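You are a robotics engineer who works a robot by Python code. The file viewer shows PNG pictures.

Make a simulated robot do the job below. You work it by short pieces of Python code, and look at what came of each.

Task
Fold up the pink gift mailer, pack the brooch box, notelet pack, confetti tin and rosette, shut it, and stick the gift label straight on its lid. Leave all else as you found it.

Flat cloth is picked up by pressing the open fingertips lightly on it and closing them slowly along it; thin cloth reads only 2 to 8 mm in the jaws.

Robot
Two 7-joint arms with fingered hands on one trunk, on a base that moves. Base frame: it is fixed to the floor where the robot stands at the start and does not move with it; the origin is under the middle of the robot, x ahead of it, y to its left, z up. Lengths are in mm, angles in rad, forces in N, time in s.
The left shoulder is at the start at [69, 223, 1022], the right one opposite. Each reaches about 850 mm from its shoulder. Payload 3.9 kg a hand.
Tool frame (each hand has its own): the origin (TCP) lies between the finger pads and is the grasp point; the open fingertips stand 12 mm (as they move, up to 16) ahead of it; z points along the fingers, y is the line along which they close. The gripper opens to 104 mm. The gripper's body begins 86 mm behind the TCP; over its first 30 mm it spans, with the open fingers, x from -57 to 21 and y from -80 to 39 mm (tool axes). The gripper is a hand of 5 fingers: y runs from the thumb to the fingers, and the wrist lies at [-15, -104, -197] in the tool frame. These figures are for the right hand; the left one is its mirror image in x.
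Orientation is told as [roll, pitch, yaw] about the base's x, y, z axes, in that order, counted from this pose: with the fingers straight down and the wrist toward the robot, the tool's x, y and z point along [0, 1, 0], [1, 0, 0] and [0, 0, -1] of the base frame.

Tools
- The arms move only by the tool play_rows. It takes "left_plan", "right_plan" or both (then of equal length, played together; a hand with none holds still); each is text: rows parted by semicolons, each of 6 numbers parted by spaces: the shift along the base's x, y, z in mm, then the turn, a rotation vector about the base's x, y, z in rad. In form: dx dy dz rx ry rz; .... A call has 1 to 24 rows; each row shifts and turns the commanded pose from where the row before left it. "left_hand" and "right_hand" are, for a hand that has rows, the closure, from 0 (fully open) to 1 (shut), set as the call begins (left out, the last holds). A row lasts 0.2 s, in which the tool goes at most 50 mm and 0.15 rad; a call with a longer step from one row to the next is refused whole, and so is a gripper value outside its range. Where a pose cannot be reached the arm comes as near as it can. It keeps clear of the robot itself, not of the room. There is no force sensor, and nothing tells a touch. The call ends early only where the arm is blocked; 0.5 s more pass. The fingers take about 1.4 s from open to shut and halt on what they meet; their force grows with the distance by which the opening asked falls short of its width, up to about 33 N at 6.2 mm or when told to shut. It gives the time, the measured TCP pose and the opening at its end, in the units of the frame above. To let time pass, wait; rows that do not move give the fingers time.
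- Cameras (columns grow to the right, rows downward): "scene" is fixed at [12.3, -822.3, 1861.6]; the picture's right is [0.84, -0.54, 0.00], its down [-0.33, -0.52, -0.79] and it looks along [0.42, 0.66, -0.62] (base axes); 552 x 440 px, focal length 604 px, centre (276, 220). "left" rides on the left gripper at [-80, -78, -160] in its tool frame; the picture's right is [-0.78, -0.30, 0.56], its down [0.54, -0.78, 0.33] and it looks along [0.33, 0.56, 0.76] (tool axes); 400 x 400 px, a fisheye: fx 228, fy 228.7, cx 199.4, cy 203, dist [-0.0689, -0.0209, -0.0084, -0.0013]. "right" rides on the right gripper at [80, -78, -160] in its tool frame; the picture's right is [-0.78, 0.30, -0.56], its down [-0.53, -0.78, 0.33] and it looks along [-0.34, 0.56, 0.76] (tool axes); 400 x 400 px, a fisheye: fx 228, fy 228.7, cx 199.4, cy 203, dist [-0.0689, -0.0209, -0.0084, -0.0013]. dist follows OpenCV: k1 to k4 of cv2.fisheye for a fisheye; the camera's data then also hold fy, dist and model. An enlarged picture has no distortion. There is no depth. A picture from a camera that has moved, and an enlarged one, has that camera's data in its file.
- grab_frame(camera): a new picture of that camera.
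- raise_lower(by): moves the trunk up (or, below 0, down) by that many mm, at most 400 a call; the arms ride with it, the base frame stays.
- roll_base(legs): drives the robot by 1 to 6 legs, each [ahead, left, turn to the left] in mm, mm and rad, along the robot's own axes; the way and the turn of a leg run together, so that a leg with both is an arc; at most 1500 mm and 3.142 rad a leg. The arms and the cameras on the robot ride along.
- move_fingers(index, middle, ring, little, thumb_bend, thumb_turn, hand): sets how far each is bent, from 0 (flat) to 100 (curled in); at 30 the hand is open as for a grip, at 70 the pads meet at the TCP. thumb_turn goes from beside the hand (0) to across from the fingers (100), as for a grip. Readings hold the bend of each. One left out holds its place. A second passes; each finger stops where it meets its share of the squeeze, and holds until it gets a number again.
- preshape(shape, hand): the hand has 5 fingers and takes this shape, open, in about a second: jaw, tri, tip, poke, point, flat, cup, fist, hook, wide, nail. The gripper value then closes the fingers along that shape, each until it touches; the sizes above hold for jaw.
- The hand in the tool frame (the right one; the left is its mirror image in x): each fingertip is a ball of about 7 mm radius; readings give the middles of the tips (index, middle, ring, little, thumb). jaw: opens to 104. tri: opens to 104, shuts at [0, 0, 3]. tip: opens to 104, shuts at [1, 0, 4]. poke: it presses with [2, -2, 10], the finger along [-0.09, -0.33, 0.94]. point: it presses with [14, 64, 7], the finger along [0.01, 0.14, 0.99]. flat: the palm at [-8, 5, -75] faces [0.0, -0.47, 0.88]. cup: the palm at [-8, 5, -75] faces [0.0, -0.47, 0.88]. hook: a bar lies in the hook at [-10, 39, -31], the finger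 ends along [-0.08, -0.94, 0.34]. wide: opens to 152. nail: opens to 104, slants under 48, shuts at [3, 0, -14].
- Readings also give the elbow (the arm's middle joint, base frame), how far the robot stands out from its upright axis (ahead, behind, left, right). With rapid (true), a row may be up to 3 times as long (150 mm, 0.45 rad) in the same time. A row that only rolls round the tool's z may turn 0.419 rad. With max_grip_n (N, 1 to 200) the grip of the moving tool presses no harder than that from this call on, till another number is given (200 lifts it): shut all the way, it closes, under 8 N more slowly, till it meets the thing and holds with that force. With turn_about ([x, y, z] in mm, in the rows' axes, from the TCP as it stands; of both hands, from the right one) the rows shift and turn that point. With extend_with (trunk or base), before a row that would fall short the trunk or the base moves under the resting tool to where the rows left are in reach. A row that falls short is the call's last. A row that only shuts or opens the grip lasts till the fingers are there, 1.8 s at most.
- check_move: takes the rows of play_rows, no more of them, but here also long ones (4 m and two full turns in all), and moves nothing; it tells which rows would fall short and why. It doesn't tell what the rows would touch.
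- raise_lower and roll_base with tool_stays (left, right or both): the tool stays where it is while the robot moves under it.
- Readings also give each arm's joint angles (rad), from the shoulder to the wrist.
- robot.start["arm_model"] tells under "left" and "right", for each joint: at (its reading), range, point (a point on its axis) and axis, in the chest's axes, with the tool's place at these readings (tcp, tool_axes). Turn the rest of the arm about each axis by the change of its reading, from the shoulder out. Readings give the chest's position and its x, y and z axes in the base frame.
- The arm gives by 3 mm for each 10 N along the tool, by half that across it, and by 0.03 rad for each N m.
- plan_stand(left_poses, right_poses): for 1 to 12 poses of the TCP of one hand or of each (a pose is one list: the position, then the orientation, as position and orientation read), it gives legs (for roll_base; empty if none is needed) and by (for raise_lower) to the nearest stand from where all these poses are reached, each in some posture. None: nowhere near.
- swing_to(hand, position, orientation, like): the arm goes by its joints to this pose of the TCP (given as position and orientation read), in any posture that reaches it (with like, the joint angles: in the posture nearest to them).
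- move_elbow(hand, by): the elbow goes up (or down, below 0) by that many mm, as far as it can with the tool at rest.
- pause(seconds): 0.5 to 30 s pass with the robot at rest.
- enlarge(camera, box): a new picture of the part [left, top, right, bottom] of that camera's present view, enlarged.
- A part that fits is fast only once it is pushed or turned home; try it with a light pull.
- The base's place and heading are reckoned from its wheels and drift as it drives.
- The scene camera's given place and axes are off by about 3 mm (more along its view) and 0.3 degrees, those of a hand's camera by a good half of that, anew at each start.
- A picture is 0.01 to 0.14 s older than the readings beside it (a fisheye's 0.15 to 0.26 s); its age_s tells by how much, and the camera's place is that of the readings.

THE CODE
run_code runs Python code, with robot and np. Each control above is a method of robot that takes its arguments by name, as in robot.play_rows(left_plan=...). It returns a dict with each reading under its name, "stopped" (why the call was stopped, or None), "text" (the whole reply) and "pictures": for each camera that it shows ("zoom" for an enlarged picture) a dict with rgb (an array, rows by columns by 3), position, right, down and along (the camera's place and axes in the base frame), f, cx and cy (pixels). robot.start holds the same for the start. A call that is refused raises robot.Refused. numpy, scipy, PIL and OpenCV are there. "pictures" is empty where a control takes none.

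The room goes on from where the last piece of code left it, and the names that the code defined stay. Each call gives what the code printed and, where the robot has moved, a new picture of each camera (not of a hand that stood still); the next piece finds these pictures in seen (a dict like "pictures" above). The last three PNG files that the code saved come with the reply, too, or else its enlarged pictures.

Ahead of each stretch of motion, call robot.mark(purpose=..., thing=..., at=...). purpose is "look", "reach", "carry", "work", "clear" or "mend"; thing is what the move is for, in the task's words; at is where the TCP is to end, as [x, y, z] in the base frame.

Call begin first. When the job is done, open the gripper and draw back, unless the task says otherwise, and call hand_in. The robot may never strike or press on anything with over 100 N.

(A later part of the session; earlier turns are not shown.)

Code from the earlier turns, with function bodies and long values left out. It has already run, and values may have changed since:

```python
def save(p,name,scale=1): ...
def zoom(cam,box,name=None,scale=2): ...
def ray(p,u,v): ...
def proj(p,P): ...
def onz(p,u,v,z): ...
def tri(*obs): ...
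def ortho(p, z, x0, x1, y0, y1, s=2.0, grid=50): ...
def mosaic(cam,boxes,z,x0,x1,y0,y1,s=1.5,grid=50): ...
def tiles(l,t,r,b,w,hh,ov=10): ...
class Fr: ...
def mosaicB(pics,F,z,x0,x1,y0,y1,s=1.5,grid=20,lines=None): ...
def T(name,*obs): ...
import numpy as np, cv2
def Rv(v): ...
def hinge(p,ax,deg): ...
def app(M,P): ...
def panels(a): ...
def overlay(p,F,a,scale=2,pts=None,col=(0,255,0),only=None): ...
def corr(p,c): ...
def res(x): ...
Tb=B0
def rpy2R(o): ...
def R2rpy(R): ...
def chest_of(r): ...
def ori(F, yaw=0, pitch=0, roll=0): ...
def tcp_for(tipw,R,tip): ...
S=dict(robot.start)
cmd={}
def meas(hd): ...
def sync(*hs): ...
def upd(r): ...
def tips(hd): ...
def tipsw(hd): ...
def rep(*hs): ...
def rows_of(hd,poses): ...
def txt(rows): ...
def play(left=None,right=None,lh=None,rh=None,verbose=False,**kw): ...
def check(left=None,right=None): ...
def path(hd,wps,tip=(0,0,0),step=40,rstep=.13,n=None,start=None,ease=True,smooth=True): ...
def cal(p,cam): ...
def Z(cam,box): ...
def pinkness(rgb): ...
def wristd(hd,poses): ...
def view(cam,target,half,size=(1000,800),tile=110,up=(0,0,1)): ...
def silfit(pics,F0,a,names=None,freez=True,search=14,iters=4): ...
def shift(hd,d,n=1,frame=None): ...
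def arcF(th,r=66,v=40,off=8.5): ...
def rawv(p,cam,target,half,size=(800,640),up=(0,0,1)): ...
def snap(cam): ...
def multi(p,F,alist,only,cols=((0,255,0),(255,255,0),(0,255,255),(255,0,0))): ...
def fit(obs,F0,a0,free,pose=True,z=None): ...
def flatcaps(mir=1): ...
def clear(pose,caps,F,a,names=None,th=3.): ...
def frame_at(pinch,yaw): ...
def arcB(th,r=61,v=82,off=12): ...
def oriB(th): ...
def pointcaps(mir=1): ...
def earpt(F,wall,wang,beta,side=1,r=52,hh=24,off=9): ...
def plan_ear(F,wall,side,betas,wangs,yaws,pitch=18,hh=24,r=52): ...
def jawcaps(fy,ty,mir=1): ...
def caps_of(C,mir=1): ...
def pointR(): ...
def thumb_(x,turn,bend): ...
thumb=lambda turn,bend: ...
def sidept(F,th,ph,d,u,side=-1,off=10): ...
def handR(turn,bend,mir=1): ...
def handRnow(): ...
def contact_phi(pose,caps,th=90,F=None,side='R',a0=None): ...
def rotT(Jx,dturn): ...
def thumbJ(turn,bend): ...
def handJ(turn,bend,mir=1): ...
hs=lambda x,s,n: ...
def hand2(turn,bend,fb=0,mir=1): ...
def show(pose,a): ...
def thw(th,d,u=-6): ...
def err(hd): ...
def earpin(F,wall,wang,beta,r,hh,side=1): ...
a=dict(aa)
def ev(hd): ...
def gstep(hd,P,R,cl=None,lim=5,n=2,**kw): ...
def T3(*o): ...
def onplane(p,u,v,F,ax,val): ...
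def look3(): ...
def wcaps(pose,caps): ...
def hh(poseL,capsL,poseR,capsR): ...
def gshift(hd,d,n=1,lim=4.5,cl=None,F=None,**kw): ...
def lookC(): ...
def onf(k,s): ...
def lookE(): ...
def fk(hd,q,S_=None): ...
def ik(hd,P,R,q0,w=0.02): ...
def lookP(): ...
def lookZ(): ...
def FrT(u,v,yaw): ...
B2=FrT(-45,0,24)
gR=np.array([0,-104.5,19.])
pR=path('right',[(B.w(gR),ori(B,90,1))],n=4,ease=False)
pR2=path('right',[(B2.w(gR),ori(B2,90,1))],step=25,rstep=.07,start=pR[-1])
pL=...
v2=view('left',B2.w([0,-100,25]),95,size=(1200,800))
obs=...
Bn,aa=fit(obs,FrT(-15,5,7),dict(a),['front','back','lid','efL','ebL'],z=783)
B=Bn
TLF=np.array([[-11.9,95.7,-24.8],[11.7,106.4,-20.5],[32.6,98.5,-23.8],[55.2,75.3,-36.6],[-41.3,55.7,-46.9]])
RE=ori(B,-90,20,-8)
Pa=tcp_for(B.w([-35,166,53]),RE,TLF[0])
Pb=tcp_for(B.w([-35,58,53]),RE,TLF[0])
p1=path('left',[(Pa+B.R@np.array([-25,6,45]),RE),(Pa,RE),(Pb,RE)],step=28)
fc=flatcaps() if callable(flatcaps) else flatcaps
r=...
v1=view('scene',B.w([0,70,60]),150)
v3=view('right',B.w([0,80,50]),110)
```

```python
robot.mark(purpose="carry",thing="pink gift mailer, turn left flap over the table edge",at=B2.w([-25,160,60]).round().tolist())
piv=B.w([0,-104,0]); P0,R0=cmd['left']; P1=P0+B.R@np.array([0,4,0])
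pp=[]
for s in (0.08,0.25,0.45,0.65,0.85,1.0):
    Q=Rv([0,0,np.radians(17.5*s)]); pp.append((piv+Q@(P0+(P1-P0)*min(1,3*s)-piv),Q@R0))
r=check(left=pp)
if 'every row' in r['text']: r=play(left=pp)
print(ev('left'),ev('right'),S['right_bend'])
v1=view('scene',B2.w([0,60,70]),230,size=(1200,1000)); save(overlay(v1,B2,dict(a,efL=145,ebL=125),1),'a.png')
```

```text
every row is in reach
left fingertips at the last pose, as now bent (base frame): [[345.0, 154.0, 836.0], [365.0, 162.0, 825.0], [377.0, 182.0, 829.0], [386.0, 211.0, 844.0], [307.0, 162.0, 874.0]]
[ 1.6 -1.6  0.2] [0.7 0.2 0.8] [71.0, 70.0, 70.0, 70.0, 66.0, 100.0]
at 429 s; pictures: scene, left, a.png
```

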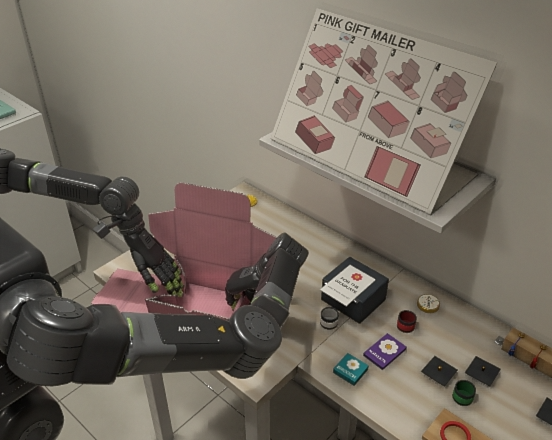

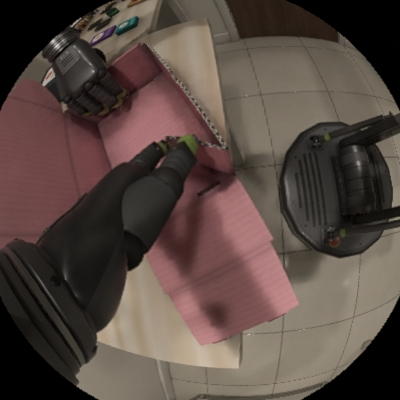

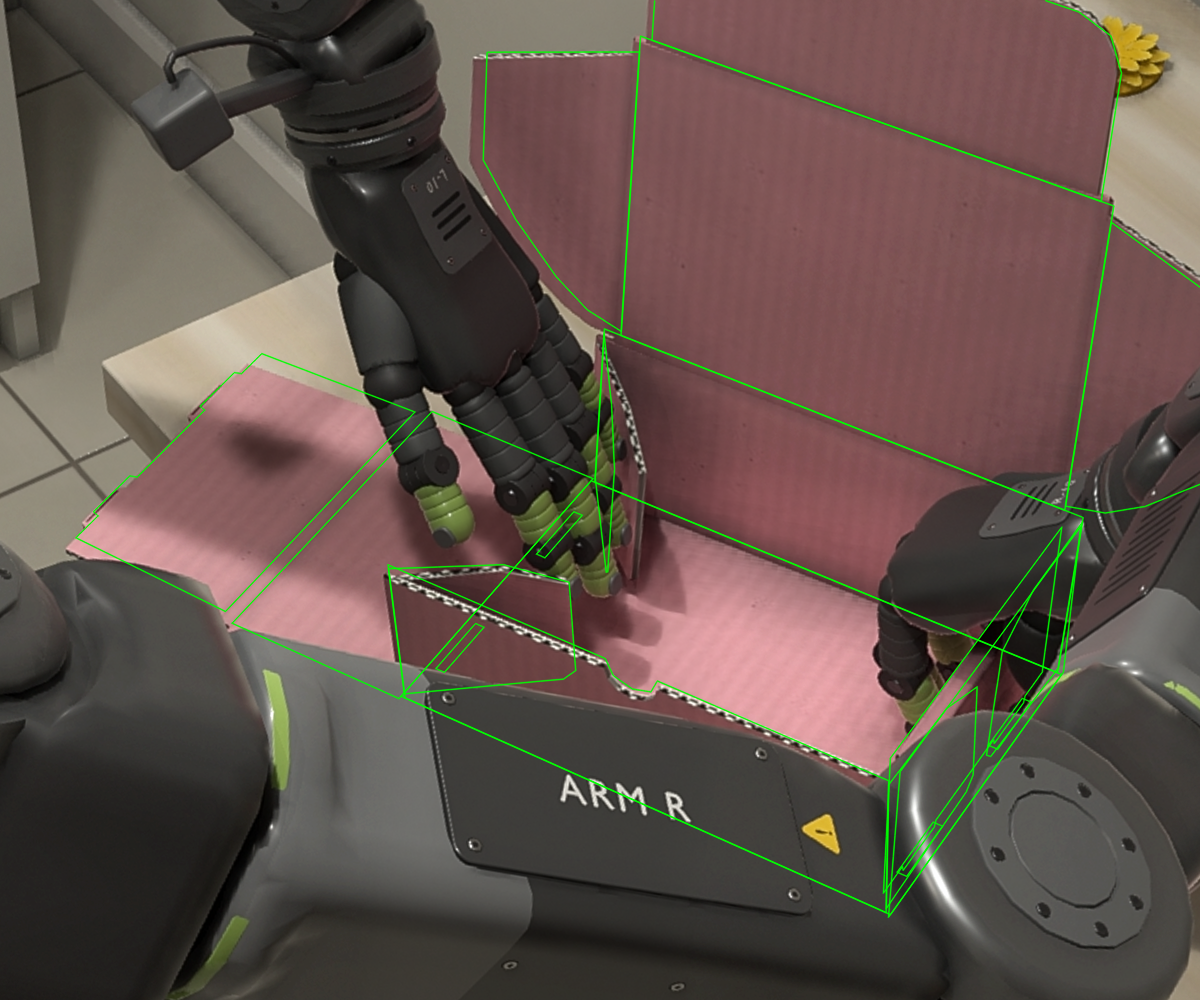

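```python
B=FrT(-47.5,-0.5,25)
robot.mark(purpose="work",thing="pink gift mailer, hold it down",at=cmd['right'][0].round().tolist())
r=upd(robot.move_fingers(middle=22,ring=28,hand='right'))
print(S['right_bend'],tips('right').round(1).tolist(),B.l(tipsw('right')).round(1).tolist(),ev('right'))
```

```text
[70.0, 26.0, 29.0, 68.0, 66.0, 100.0] [[5.7, 8.3, 3.1], [-1.3, 63.6, 5.3], [-24.6, 60.4, -0.9], [-42.3, 10.9, -11.6], [-3.4, -9.1, 1.8]] [[-4.5, -98.4, 16.8], [3.6, -43.3, 13.5], [26.7, -46.8, 20.0], [43.4, -96.4, 31.9], [4.2, -115.9, 18.5]] [ 1.  -1.3  1.1]
at 431 s; pictures: scene
```

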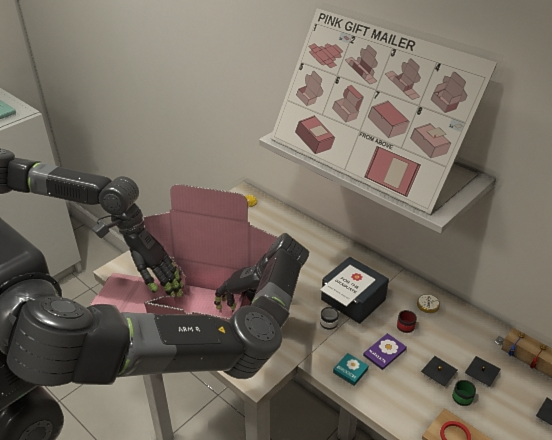

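```python
MIDL=TLF[1]
Pr,Rr=cmd['right']; RrN=ori(B2,90,12)
RL0=ori(B,-80,-18)
P0,R0=cmd['left']; t0=B.l(P0+R0@MIDL); print(t0)
pL=path('left',[(B.w(t0+[0,12,22]),R0),(B.w(t0+[0,45,58]),R0),(B.w([-25,215,85]),ori(B,-84,-5,-3)),(B.w([-30,292,25]),RL0),(B.w([-30,294,-23]),RL0)],tip=MIDL,step=42,rstep=.13)
pR=path('right',[(Pr+[0,0,-2.5],RrN)],n=3,ease=False)
print(len(pL),wristd('left',pL),[min(v[0] for k,v in clear(p,fc,B,dict(a,efL=85,ebL=85),['front','back','lid','wL','sL','iL']).items() if k!='table') for p in pL])
r=check(left=pL,right=pR)
if 'every row' in r['text']:
    robot.mark(purpose="reach",thing="pink gift mailer, left side flap",at=pL[-1][0].round().tolist())
    r=play(left=pL,right=pR)
print(ev('left'),ev('right'),S['right_bend'],B.l(tipsw('right')).round(1).tolist())
v1=view('scene',B.w([0,90,50]),250,size=(1200,1000)); save(v1['rgb'],'a.png')
v3=view('right',B.w([0,120,30]),150,size=(1200,900)); save(v3['rgb'],'b.png')
v2=view('left',B.w([-20,230,0]),110); save(v2['rgb'],'c.png')
```

```text
[-12.4  51.8  42.1]
10 [402, 379, 353, 331, 323, 330, 356, 398, 431, 449] [27, 41, 44, 59, 81, 74, 55, 29, 15, 26]
every row is in reach
left fingertips at the last pose, as now bent (base frame): [[173.0, 325.0, 760.0], [196.0, 335.0, 759.0], [202.0, 358.0, 760.0], [196.0, 391.0, 763.0], [120.0, 332.0, 770.0]]
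right fingertips at the last pose, as now bent (base frame): [[468.0, 54.0, 796.0], [440.0, 101.0, 783.0], [459.0, 114.0, 789.0], [502.0, 88.0, 810.0], [485.0, 46.0, 801.0]]
[ 0.3 -0.1 -0.7] [1.3 1.2 6.1] [70.0, 21.0, 29.0, 68.0, 68.0, 100.0] [[-2.6, -95.9, 18.8], [5.7, -32.7, 8.8], [29.8, -44.1, 14.2], [44.9, -92.9, 32.8], [5.9, -112.6, 22.4]]
at 435 s; pictures: scene, right, left, a.png, b.png, c.png
```

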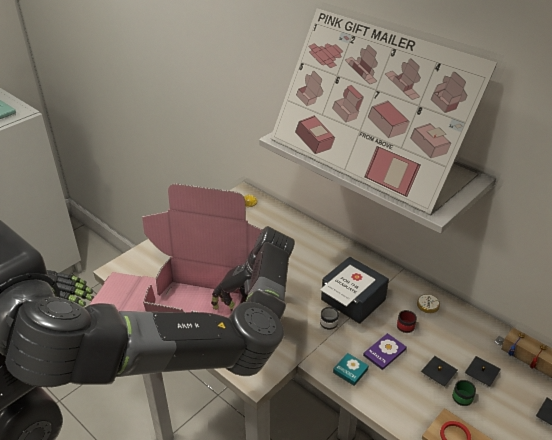

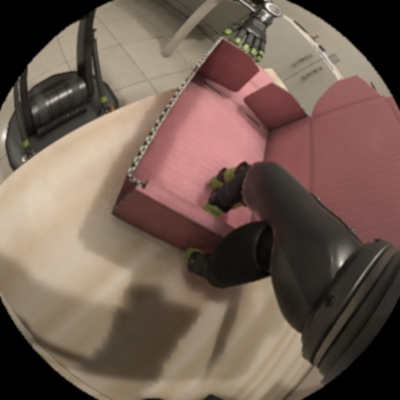

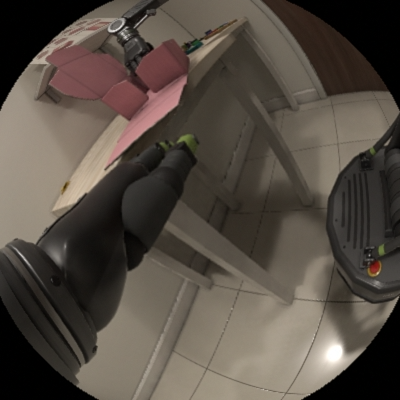

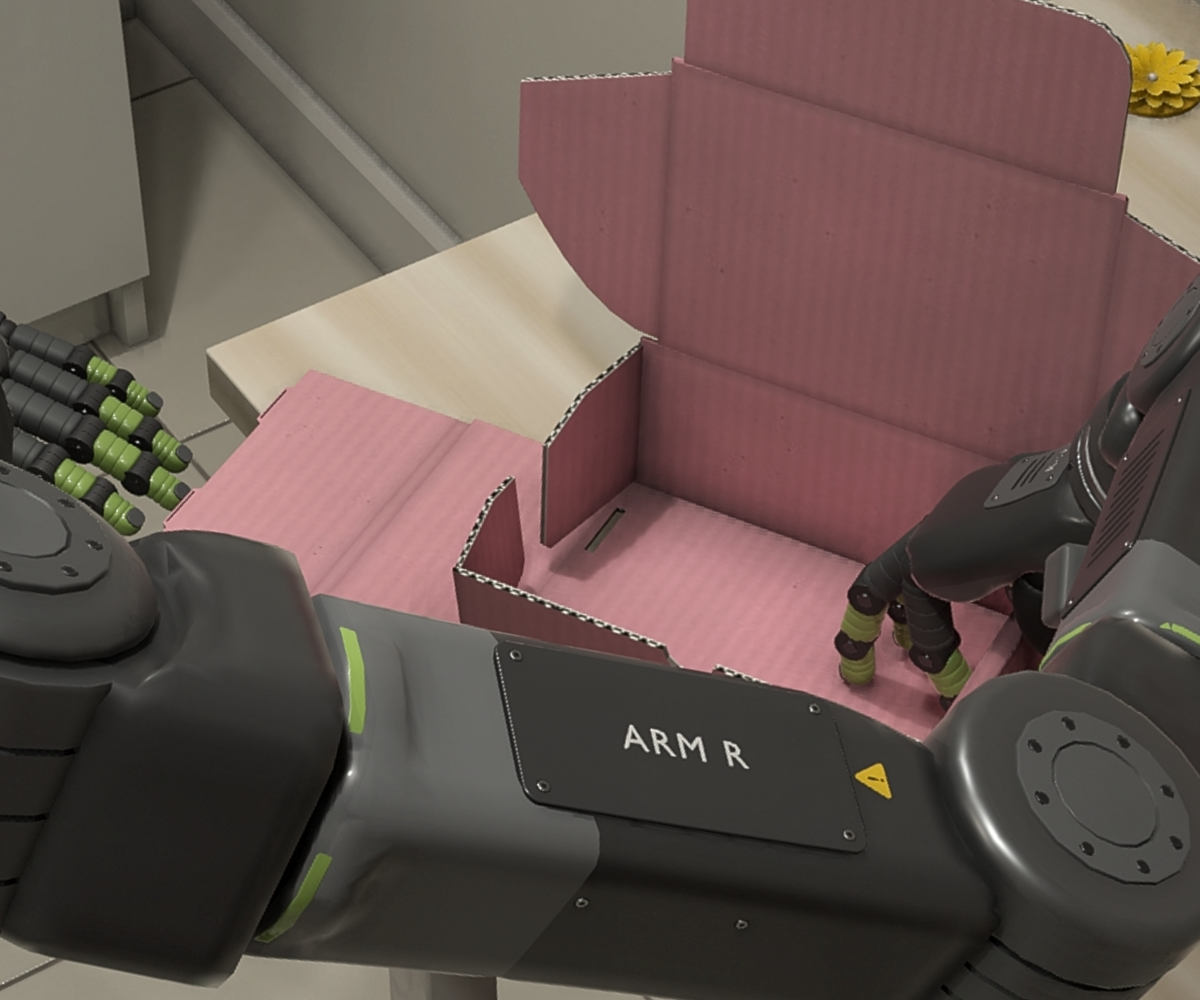

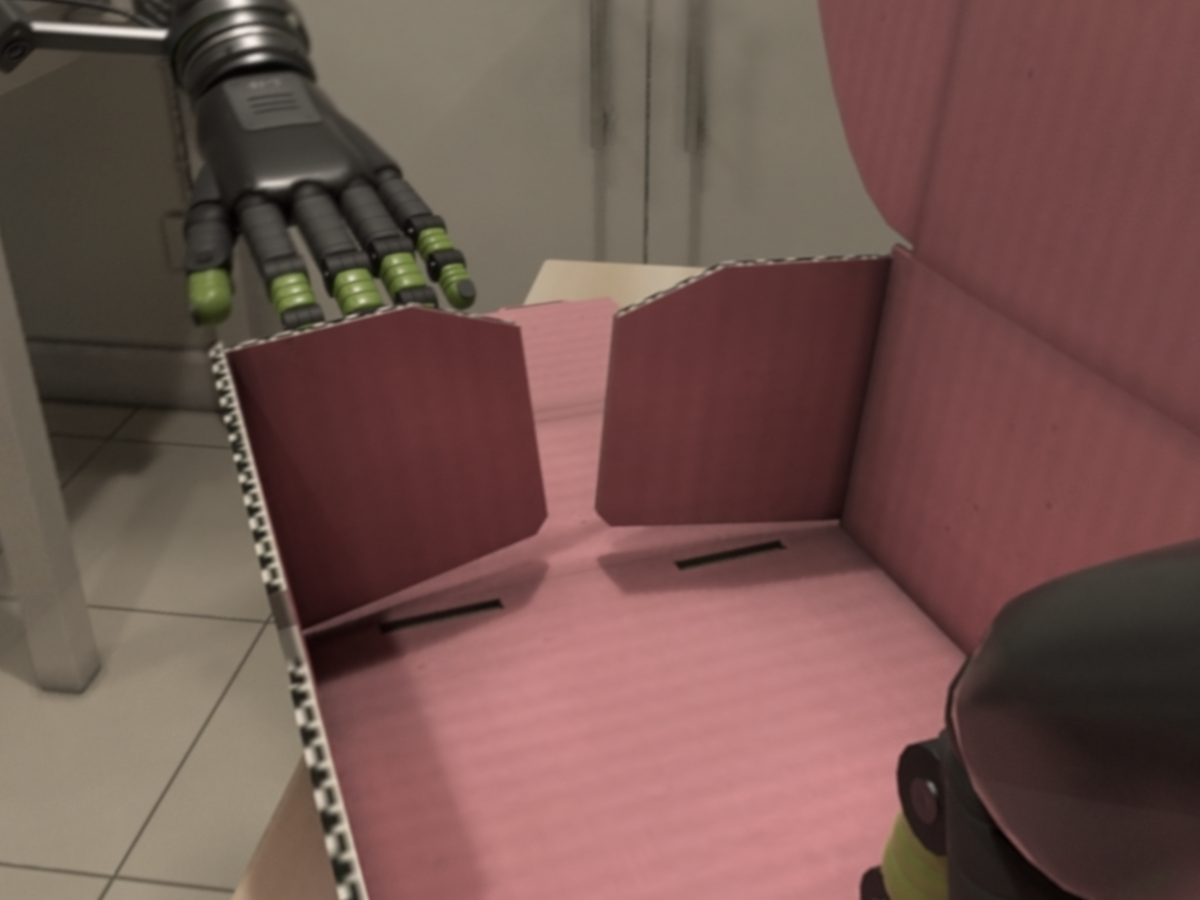

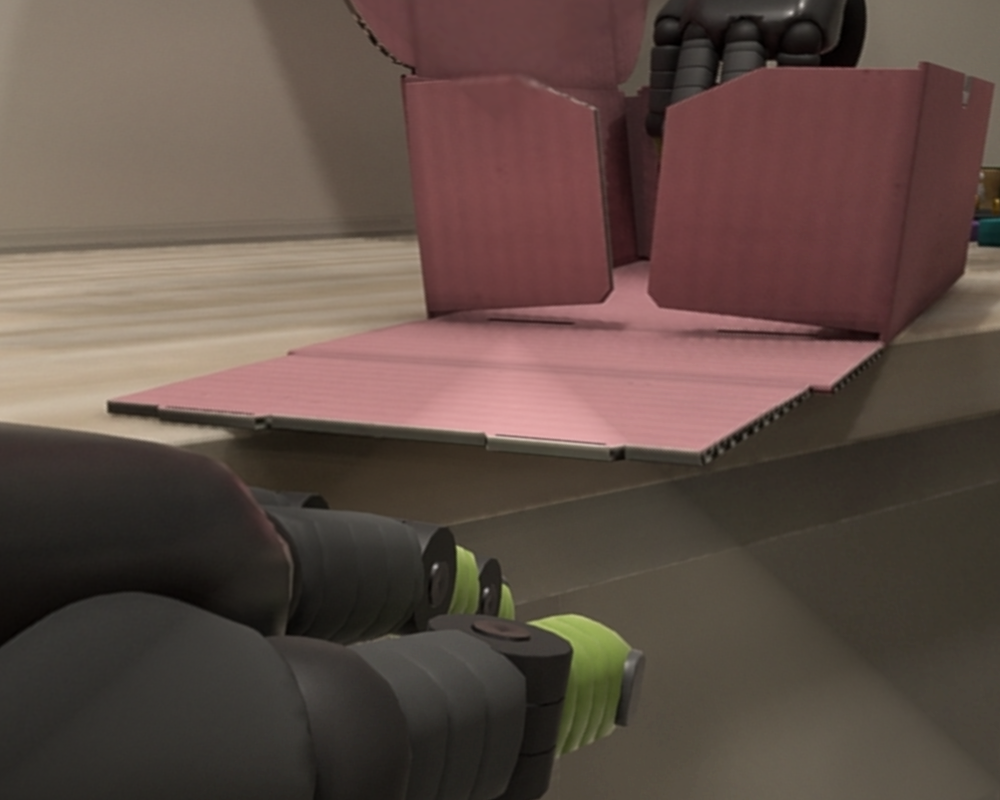

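```python
obs=[(v1,(637,482),'base',2),(v1,(458,568),'front',2),(v1,(311,370),'iL',2),(v1,(163,524),'iL',11),(v1,(1126,197),'lid',3),(v1,(679,59),'lid',2),(v1,(644,339),'back',2),(v1,(545,444),'ebL',3),(v1,(513,479),'efL',3),
(v3,(841,522),'base',2),(v3,(302,632),'base',3),(v3,(217,346),'front',2),(v3,(897,246),'back',2),(v3,(616,316),'ebL',3),(v3,(597,510),'ebL',2),(v3,(520,325),'efL',3),(v3,(547,514),'efL',2),
(v2,(108,405),'iL',2),(v2,(705,457),'iL',11),(v2,(884,343),'base',3),(v2,(597,109),'ebL',3),(v2,(667,109),'efL',3),(v2,(922,63),'front',2),(v2,(965,272),'base',0)]
Bn,aa=fit(obs,B,dict(a),['front','back','lid','efL','ebL'],z=781.5)
B=Fr(Bn.o[0],Bn.o[1],Bn.a,783); a.update(aa); print(B.l(tipsw('left')).round(1).tolist())
```

```text
fit T [-49.6   2.2  -0.5] yaw 27.87 {'front': 84.1, 'back': 84.5, 'ebL': 80.9, 'efL': 79.1, 'lid': -0.5, 'efR': 89.0, 'ebR': 89.0, 'sR': 90.0, 'iR': 180.0, 'sL': 0.3, 'iL': 0.0} res mm [ 3.5  1.5  1.8 10.5  5.1  0.7  1.6  0.8  2.2  1.7  1.5  1.9  1.9  1.3  0.7  1.2  0.3  0.7  1.3  3.   1.9  2.   2.4  7. ]
[[-39.7, 299.6, -23.8], [-14.6, 292.1, -24.4], [4.7, 303.9, -23.8], [24.5, 330.5, -19.0], [-72.9, 341.1, -13.9]]
at 435 s; pictures: none, as the robot has not moved
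```

```python
robot.mark(purpose="work",thing="pink gift mailer, left side wall up",at=sidept(B,88,65,58,-12,side=1).round().tolist())
def lp(th,ph,u=-15,d=58,off=9): return sidept(B,th,ph,d,u,side=1,off=off)
for tp in [(15,12),(30,25),(42,36),(55,47),(70,55),(88,65),(90,85),(90,105),(90,118)]: print(tp,B.l(lp(*tp)).round())
RL1=ori(B,-84,-20)
pL=path('left',[(B.w([-21,268,-23]),None),(B.w([-21,255,-18]),None),(B.w([-20,252,5]),RL1),(lp(15,12,-19,62),RL1),(lp(30,25,-17),RL1),(lp(42,36),RL1)],tip=MIDL,step=24)
print(len(pL),wristd('left',pL)); r=check(left=pL)
if 'every row' in r['text']: r=play(left=pL)
print(ev('left'),ev('right'),B.l(tipsw('left')).round().tolist())
def lookL(tg=(0,150,70),h=140):
    v1=view('scene',B.w(tg),h+20); save(v1['rgb'],'a.png')
    v3=view('right',B.w(tg),h); save(v3['rgb'],'b.png')
    v2=view('left',B.w(tg),h); save(v2['rgb'],'c.png'); return v1,v3,v2
v1,v3,v2=lookL()
```

```text
(15, 12) [-15. 245.  41.]
(30, 25) [-15. 221.  86.]
(42, 36) [-15. 190. 113.]
(55, 47) [-15. 151. 129.]
(70, 55) [-15. 108. 133.]
(88, 65) [-15.  60. 118.]
(90, 85) [-15.  46.  97.]
(90, 105) [-15.  44.  76.]
(90, 118) [-15.  47.  63.]
10 [444, 435, 428, 414, 397, 382, 366, 352, 341, 335]
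every row is in reach
left fingertips at the last pose, as now bent (base frame): [[241.0, 251.0, 896.0], [265.0, 261.0, 895.0], [271.0, 283.0, 896.0], [267.0, 317.0, 900.0], [189.0, 259.0, 904.0]]
[ 1.3  1.1 -0.7] [1.4 1.3 5.8] [[-38.0, 199.0, 112.0], [-13.0, 191.0, 112.0], [6.0, 203.0, 112.0], [26.0, 229.0, 116.0], [-71.0, 242.0, 120.0]]
at 438 s; pictures: scene, left, a.png, b.png, c.png
```

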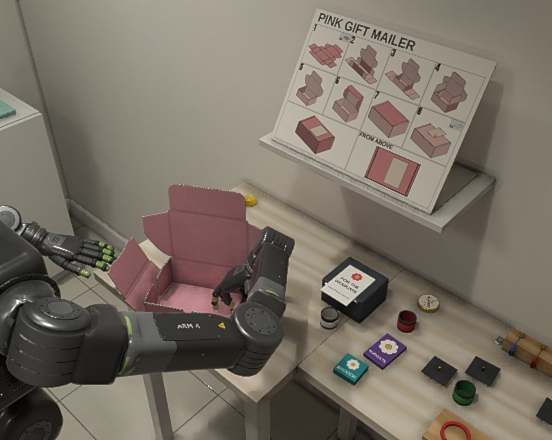

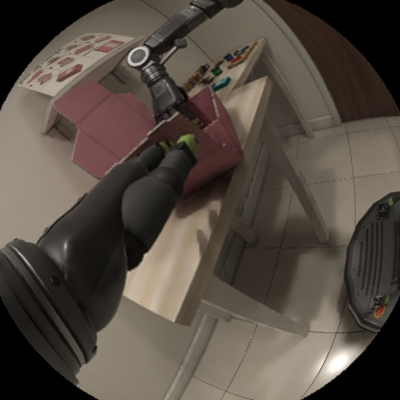

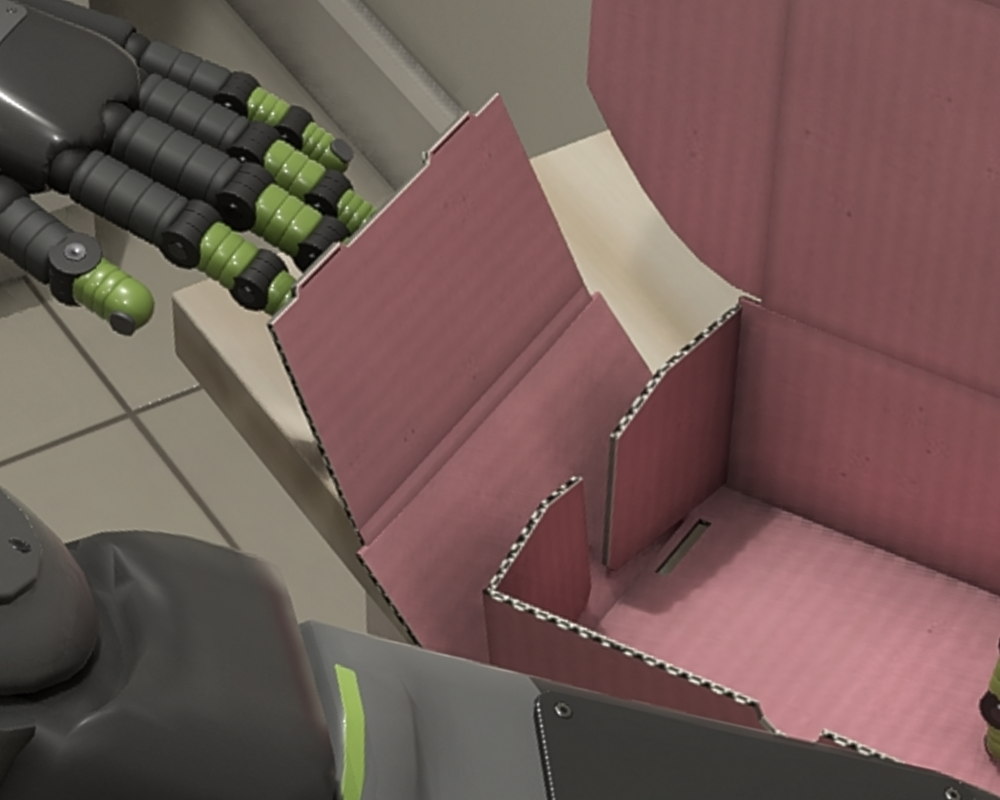

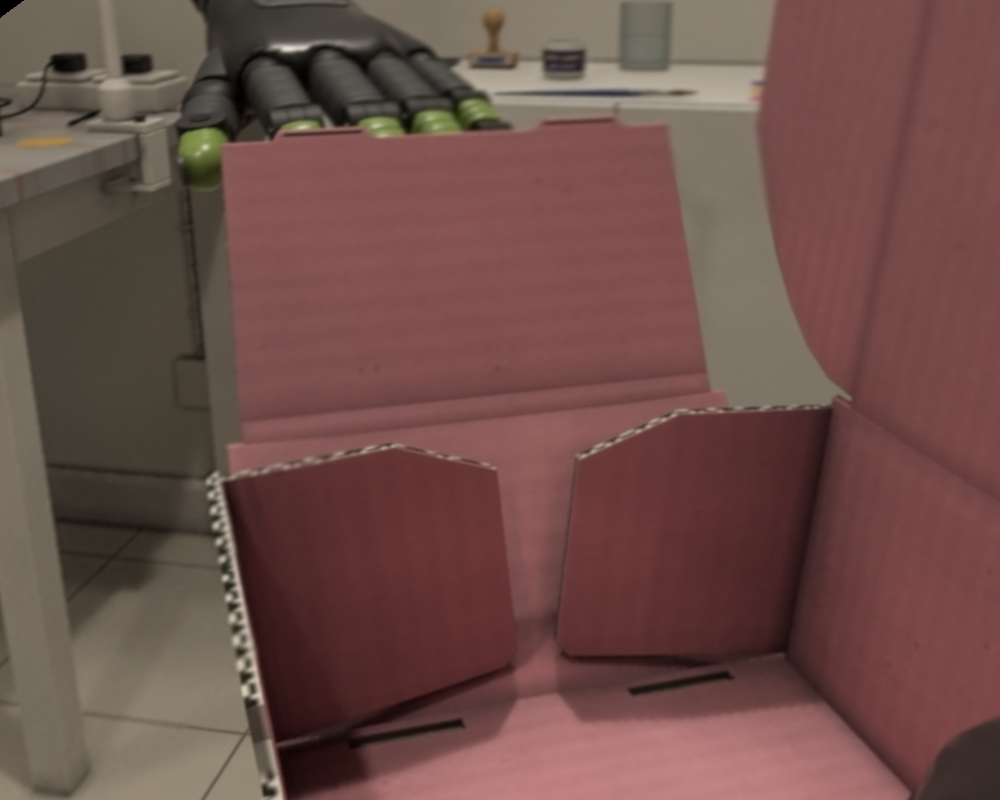

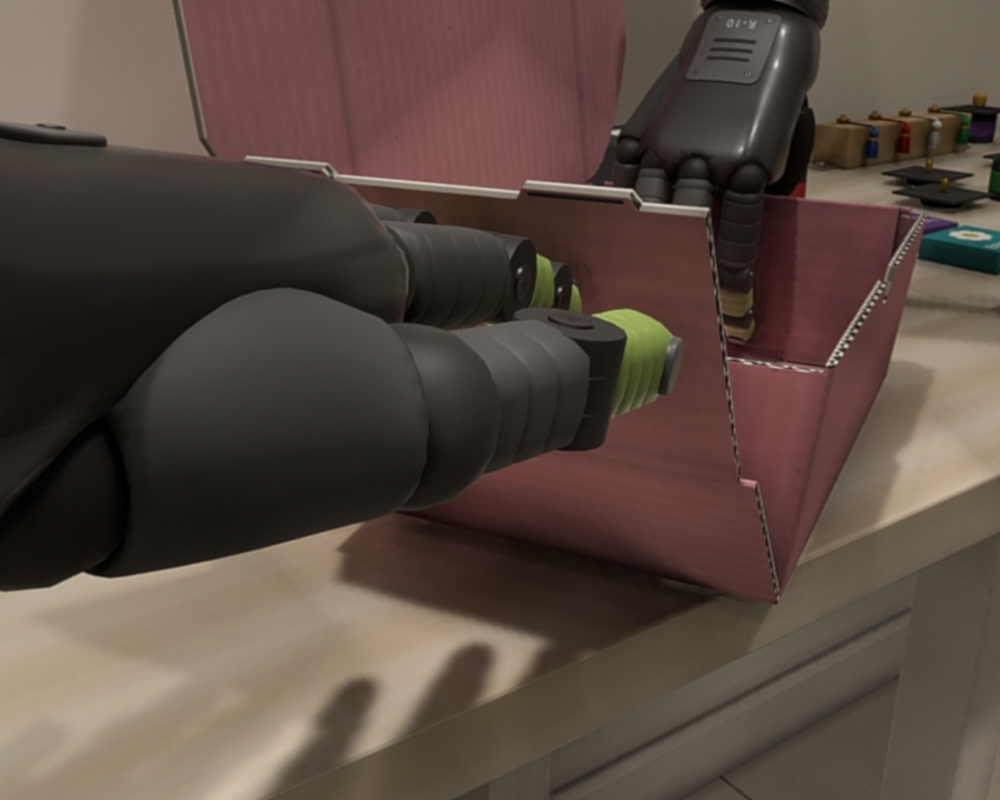

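```python
obs=[(v1,(359,552),'sL',3),(v1,(597,293),'sL',2),(v1,(271,323),'iL',11),(v1,(497,94),'iL',2),(v3,(229,444),'sL',3),(v3,(724,393),'sL',2),(v3,(222,145),'iL',11),(v3,(667,126),'iL',2),(v2,(757,483),'sL',3),(v2,(709,211),'iL',11),(v2,(777,601),'base',3),(v3,(786,653),'base',2),(v1,(728,487),'base',2),(v2,(922,213),'front',8)]
Bn,aa=fit(obs,B,dict(a,sL=45,iL=28),['sL','iL'],z=782)
a.update(aa)
RL2=ori(B,-88,-20)
pL=path('left',[(lp(57,38,-13),RL2),(lp(72,45,-11),RL2),(lp(87,55,-9),RL2)],tip=MIDL,step=24)
r=check(left=pL)
if 'every row' in r['text']: r=play(left=pL)
print(ev('left'),ev('right'),B.l(tipsw('left')).round().tolist())
v1,v3,v2=lookL((0,100,70),120)
```

```text
fit T [-49.9   1.    0. ] yaw 28.16 {'front': 84.1, 'back': 84.5, 'ebL': 80.9, 'efL': 79.1, 'lid': -0.5, 'efR': 89.0, 'ebR': 89.0, 'sR': 90.0, 'iR': 180.0, 'sL': 52.8, 'iL': 12.3} res mm [1.3 1.8 0.9 1.4 2.1 0.8 2.  1.5 0.6 1.1 1.9 2.7 3.6 5.9]
every row is in reach
left fingertips at the last pose, as now bent (base frame): [[328.0, 168.0, 910.0], [352.0, 177.0, 909.0], [360.0, 198.0, 910.0], [358.0, 232.0, 914.0], [276.0, 180.0, 918.0]]
[ 0.4 -0.1 -0.6] [1.1 1.5 6.5] [[-33.0, 79.0, 127.0], [-9.0, 67.0, 127.0], [12.0, 80.0, 127.0], [34.0, 105.0, 131.0], [-63.0, 124.0, 135.0]]
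at 440 s; pictures: scene, left, a.png, b.png, c.png
```

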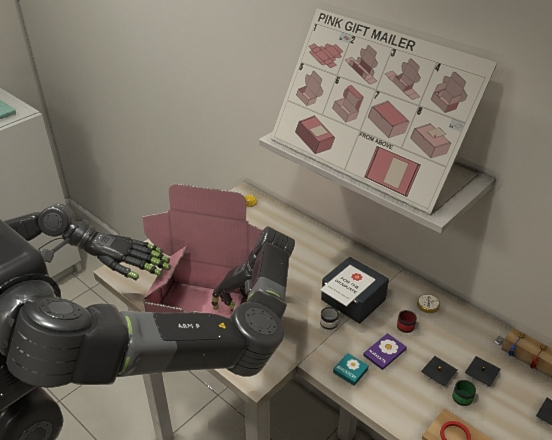

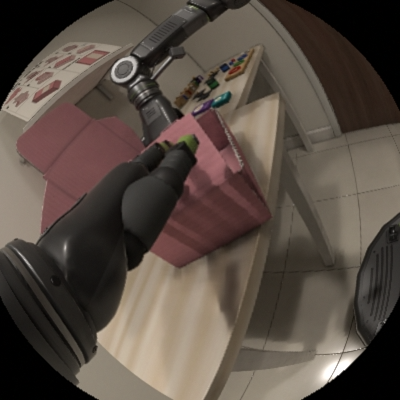

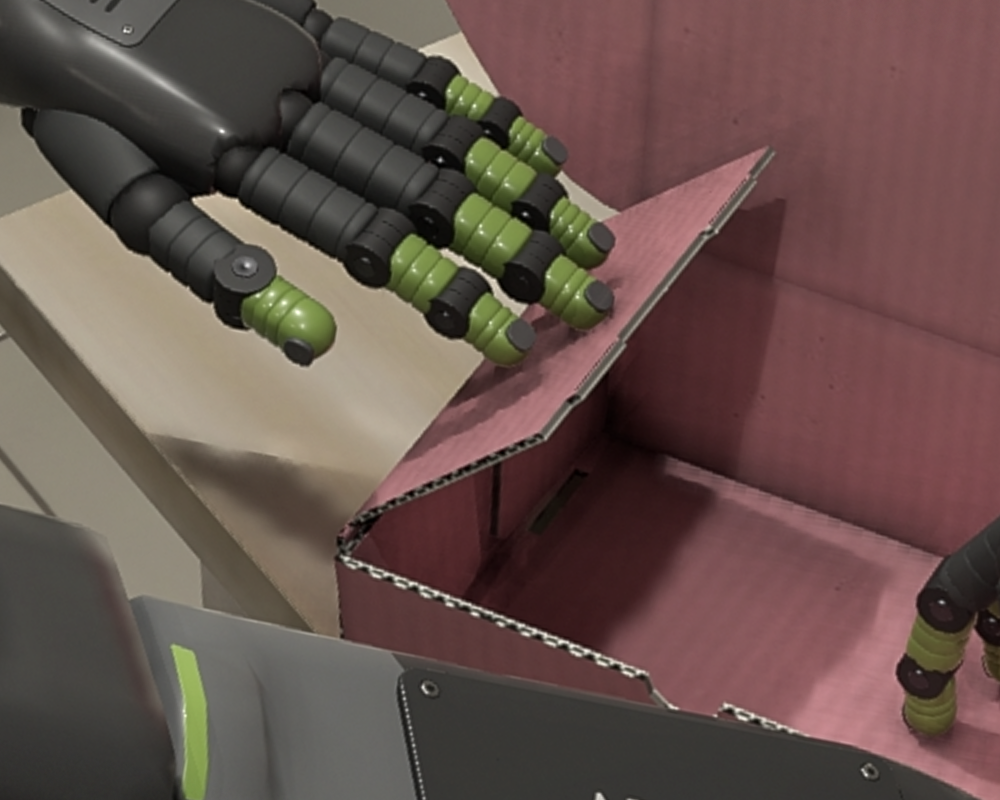

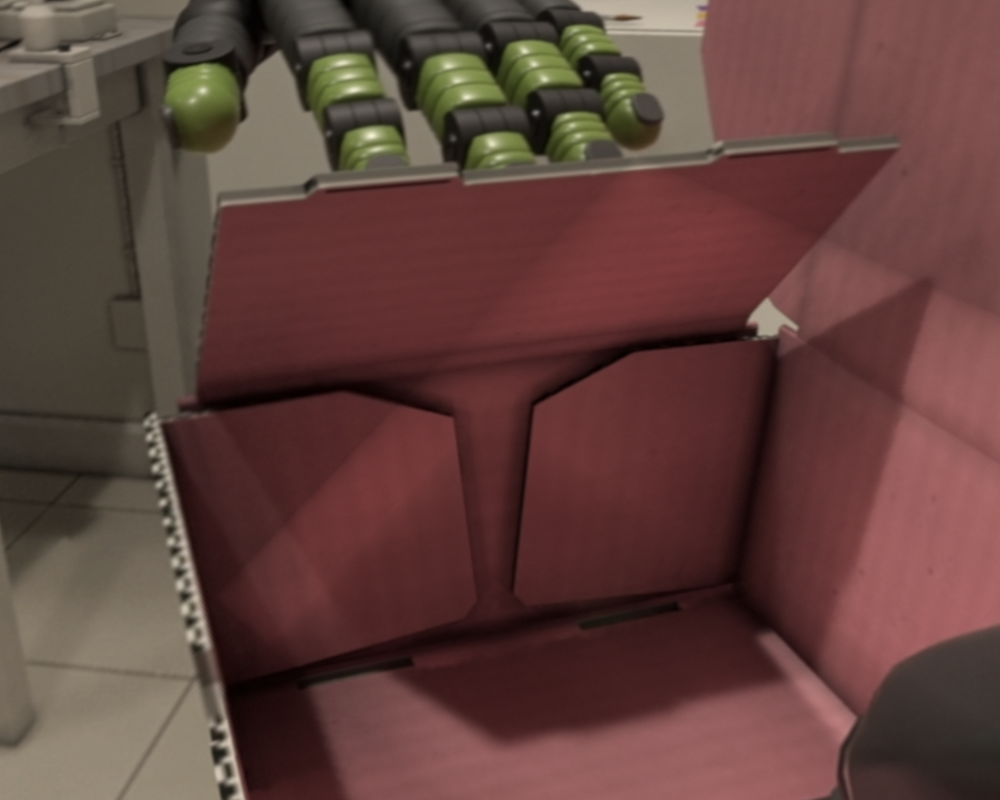

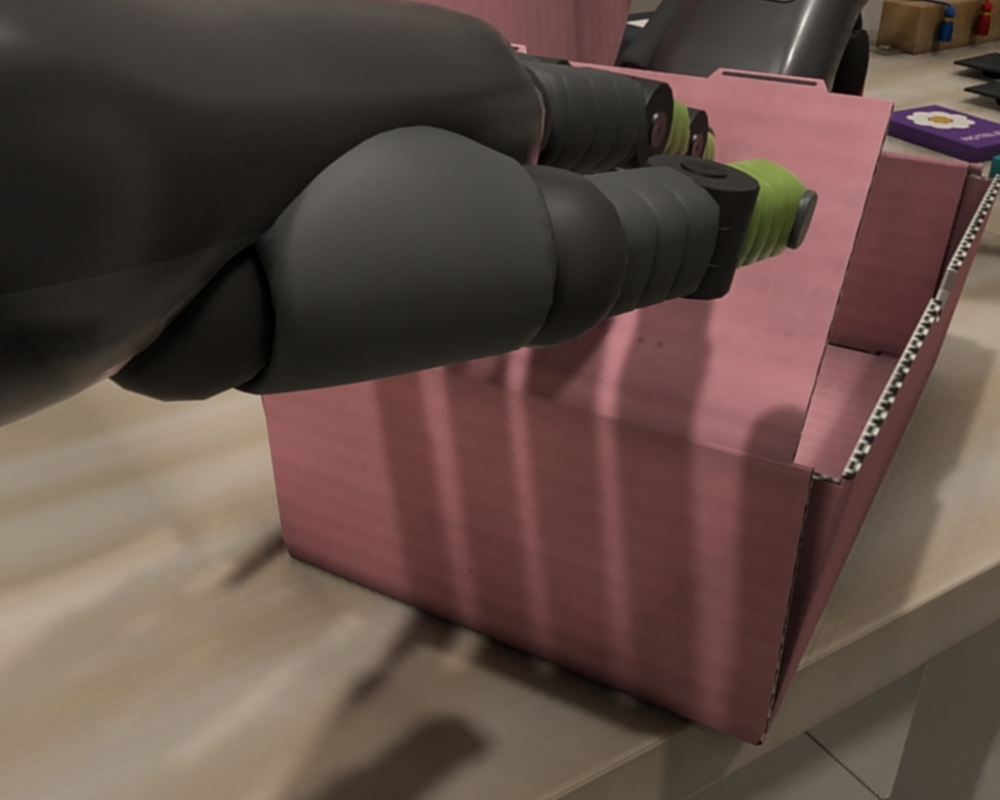

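```python
robot.mark(purpose="work",thing="pink gift mailer, left inner side wall",at=lp(90,95,-8).round().tolist())
RL3=ori(B,-90,-16)
pL=path('left',[(lp(90,72,-8,59),RL3),(lp(90,92,-8,60),RL3)],tip=MIDL,step=18)
r=play(left=pL)
print(ev('left'),ev('right'),B.l(tipsw('left')).round().tolist())
def lookS():
    z1=view('scene',B.w([-70,104,80]),22,size=(600,600)); z2=view('left',B.w([-70,104,80]),20,size=(600,600)); z3=view('right',B.w([-70,104,76]),20,size=(600,600))
    save(np.hstack([z1['rgb'],z2['rgb'],z3['rgb']]),'c.png'); return z1,z2,z3
v1=view('scene',B.w([0,90,70]),140); save(v1['rgb'],'a.png')
v3=view('right',B.w([0,90,60]),115); save(v3['rgb'],'b.png')
z1,z2,z3=lookS()
```

```text
[ 0.1 -1.4  1.2] [1.1 1.5 6.6] [[-33.0, 53.0, 92.0], [-9.0, 42.0, 93.0], [12.0, 52.0, 92.0], [35.0, 76.0, 98.0], [-60.0, 98.0, 103.0]]
at 442 s; pictures: scene, left, a.png, b.png, c.png
```

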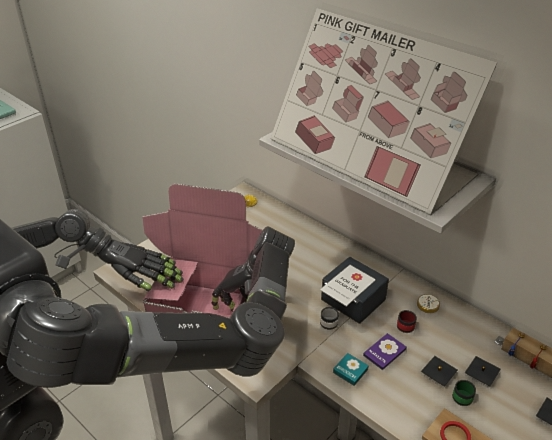

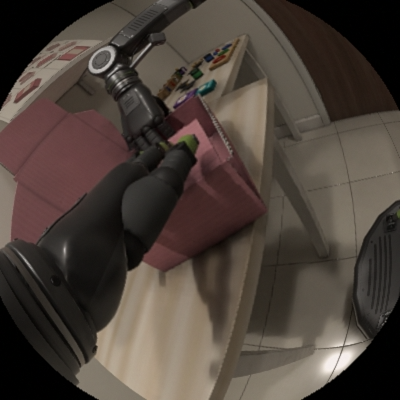

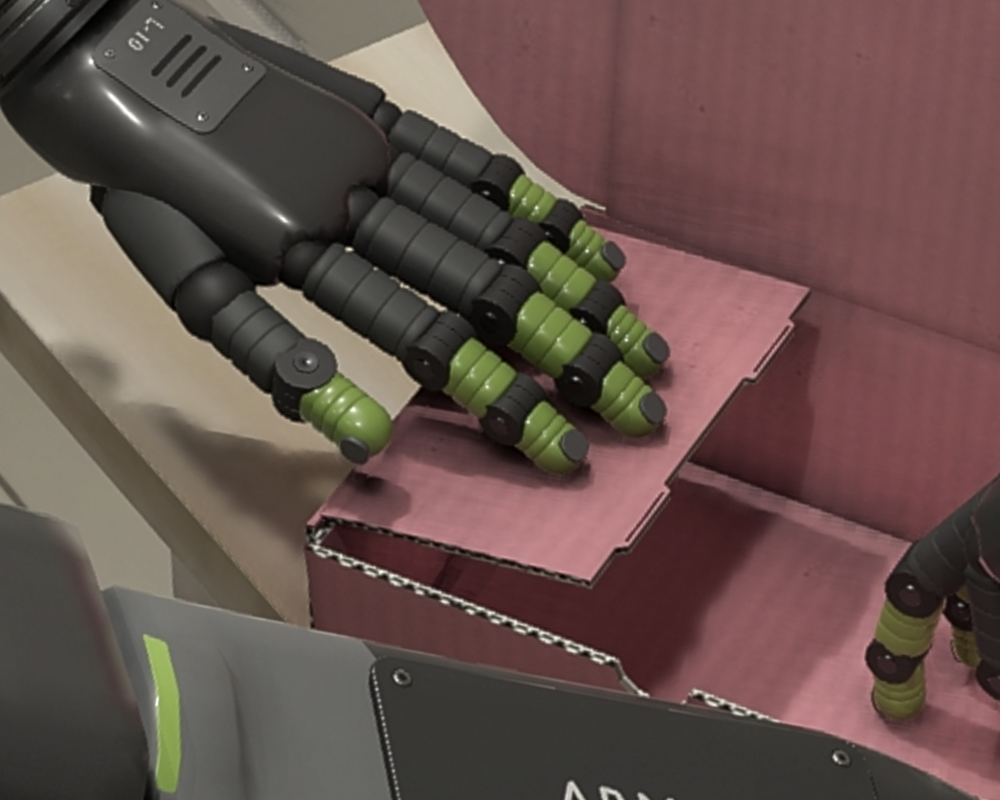

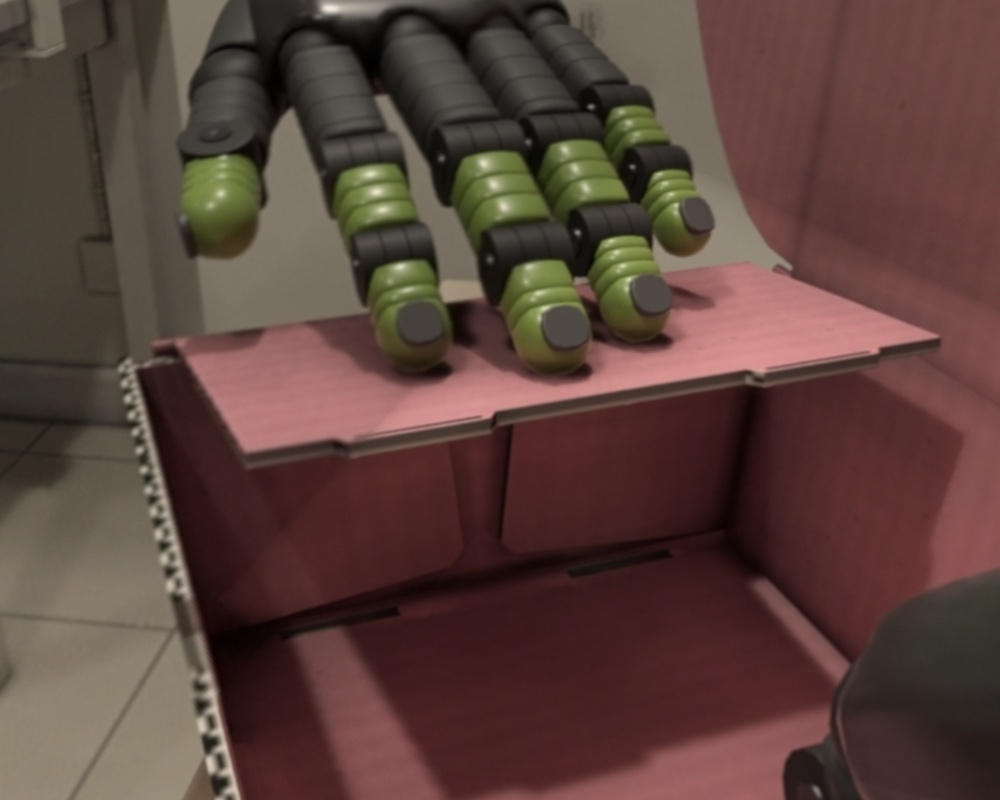

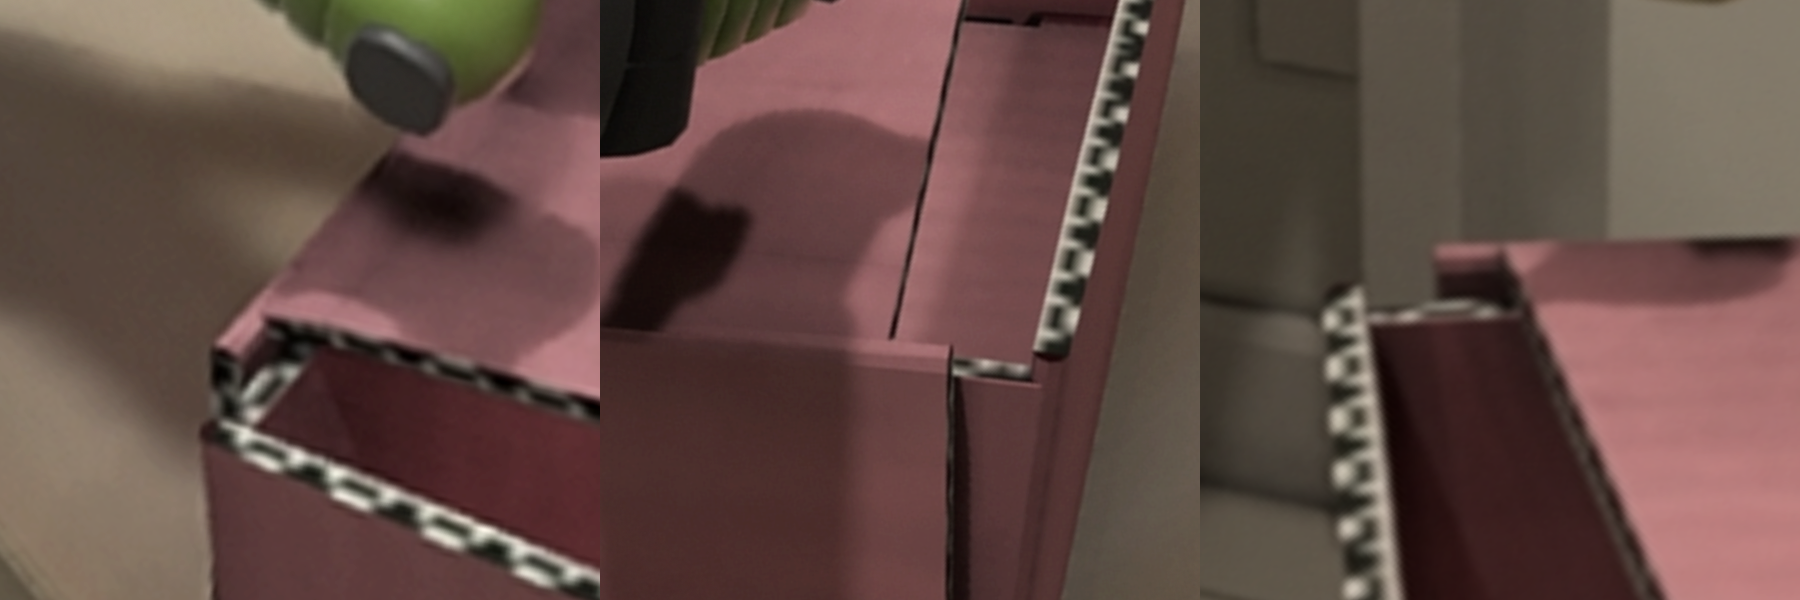

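```python
RL4=ori(B,-90,-5)
pL=path('left',[(B.w([-8,41,76]),ori(B,-90,-10)),(B.w([-8,44,58]),RL4)],tip=MIDL,step=14)
r=play(left=pL)
print(ev('left'),ev('right'),B.l(tipsw('left')).round().tolist())
v1=view('scene',B.w([0,90,70]),140); save(v1['rgb'],'a.png')
v3=view('right',B.w([0,90,60]),115); save(v3['rgb'],'b.png')
z1,z2,z3=lookS()
```

```text
[ 2.3 -0.9  1.3] [1.  1.6 6.6] [[-30.0, 52.0, 65.0], [-7.0, 42.0, 60.0], [14.0, 52.0, 63.0], [37.0, 75.0, 73.0], [-59.0, 94.0, 83.0]]
at 443 s; pictures: scene, left, a.png, b.png, c.png
```

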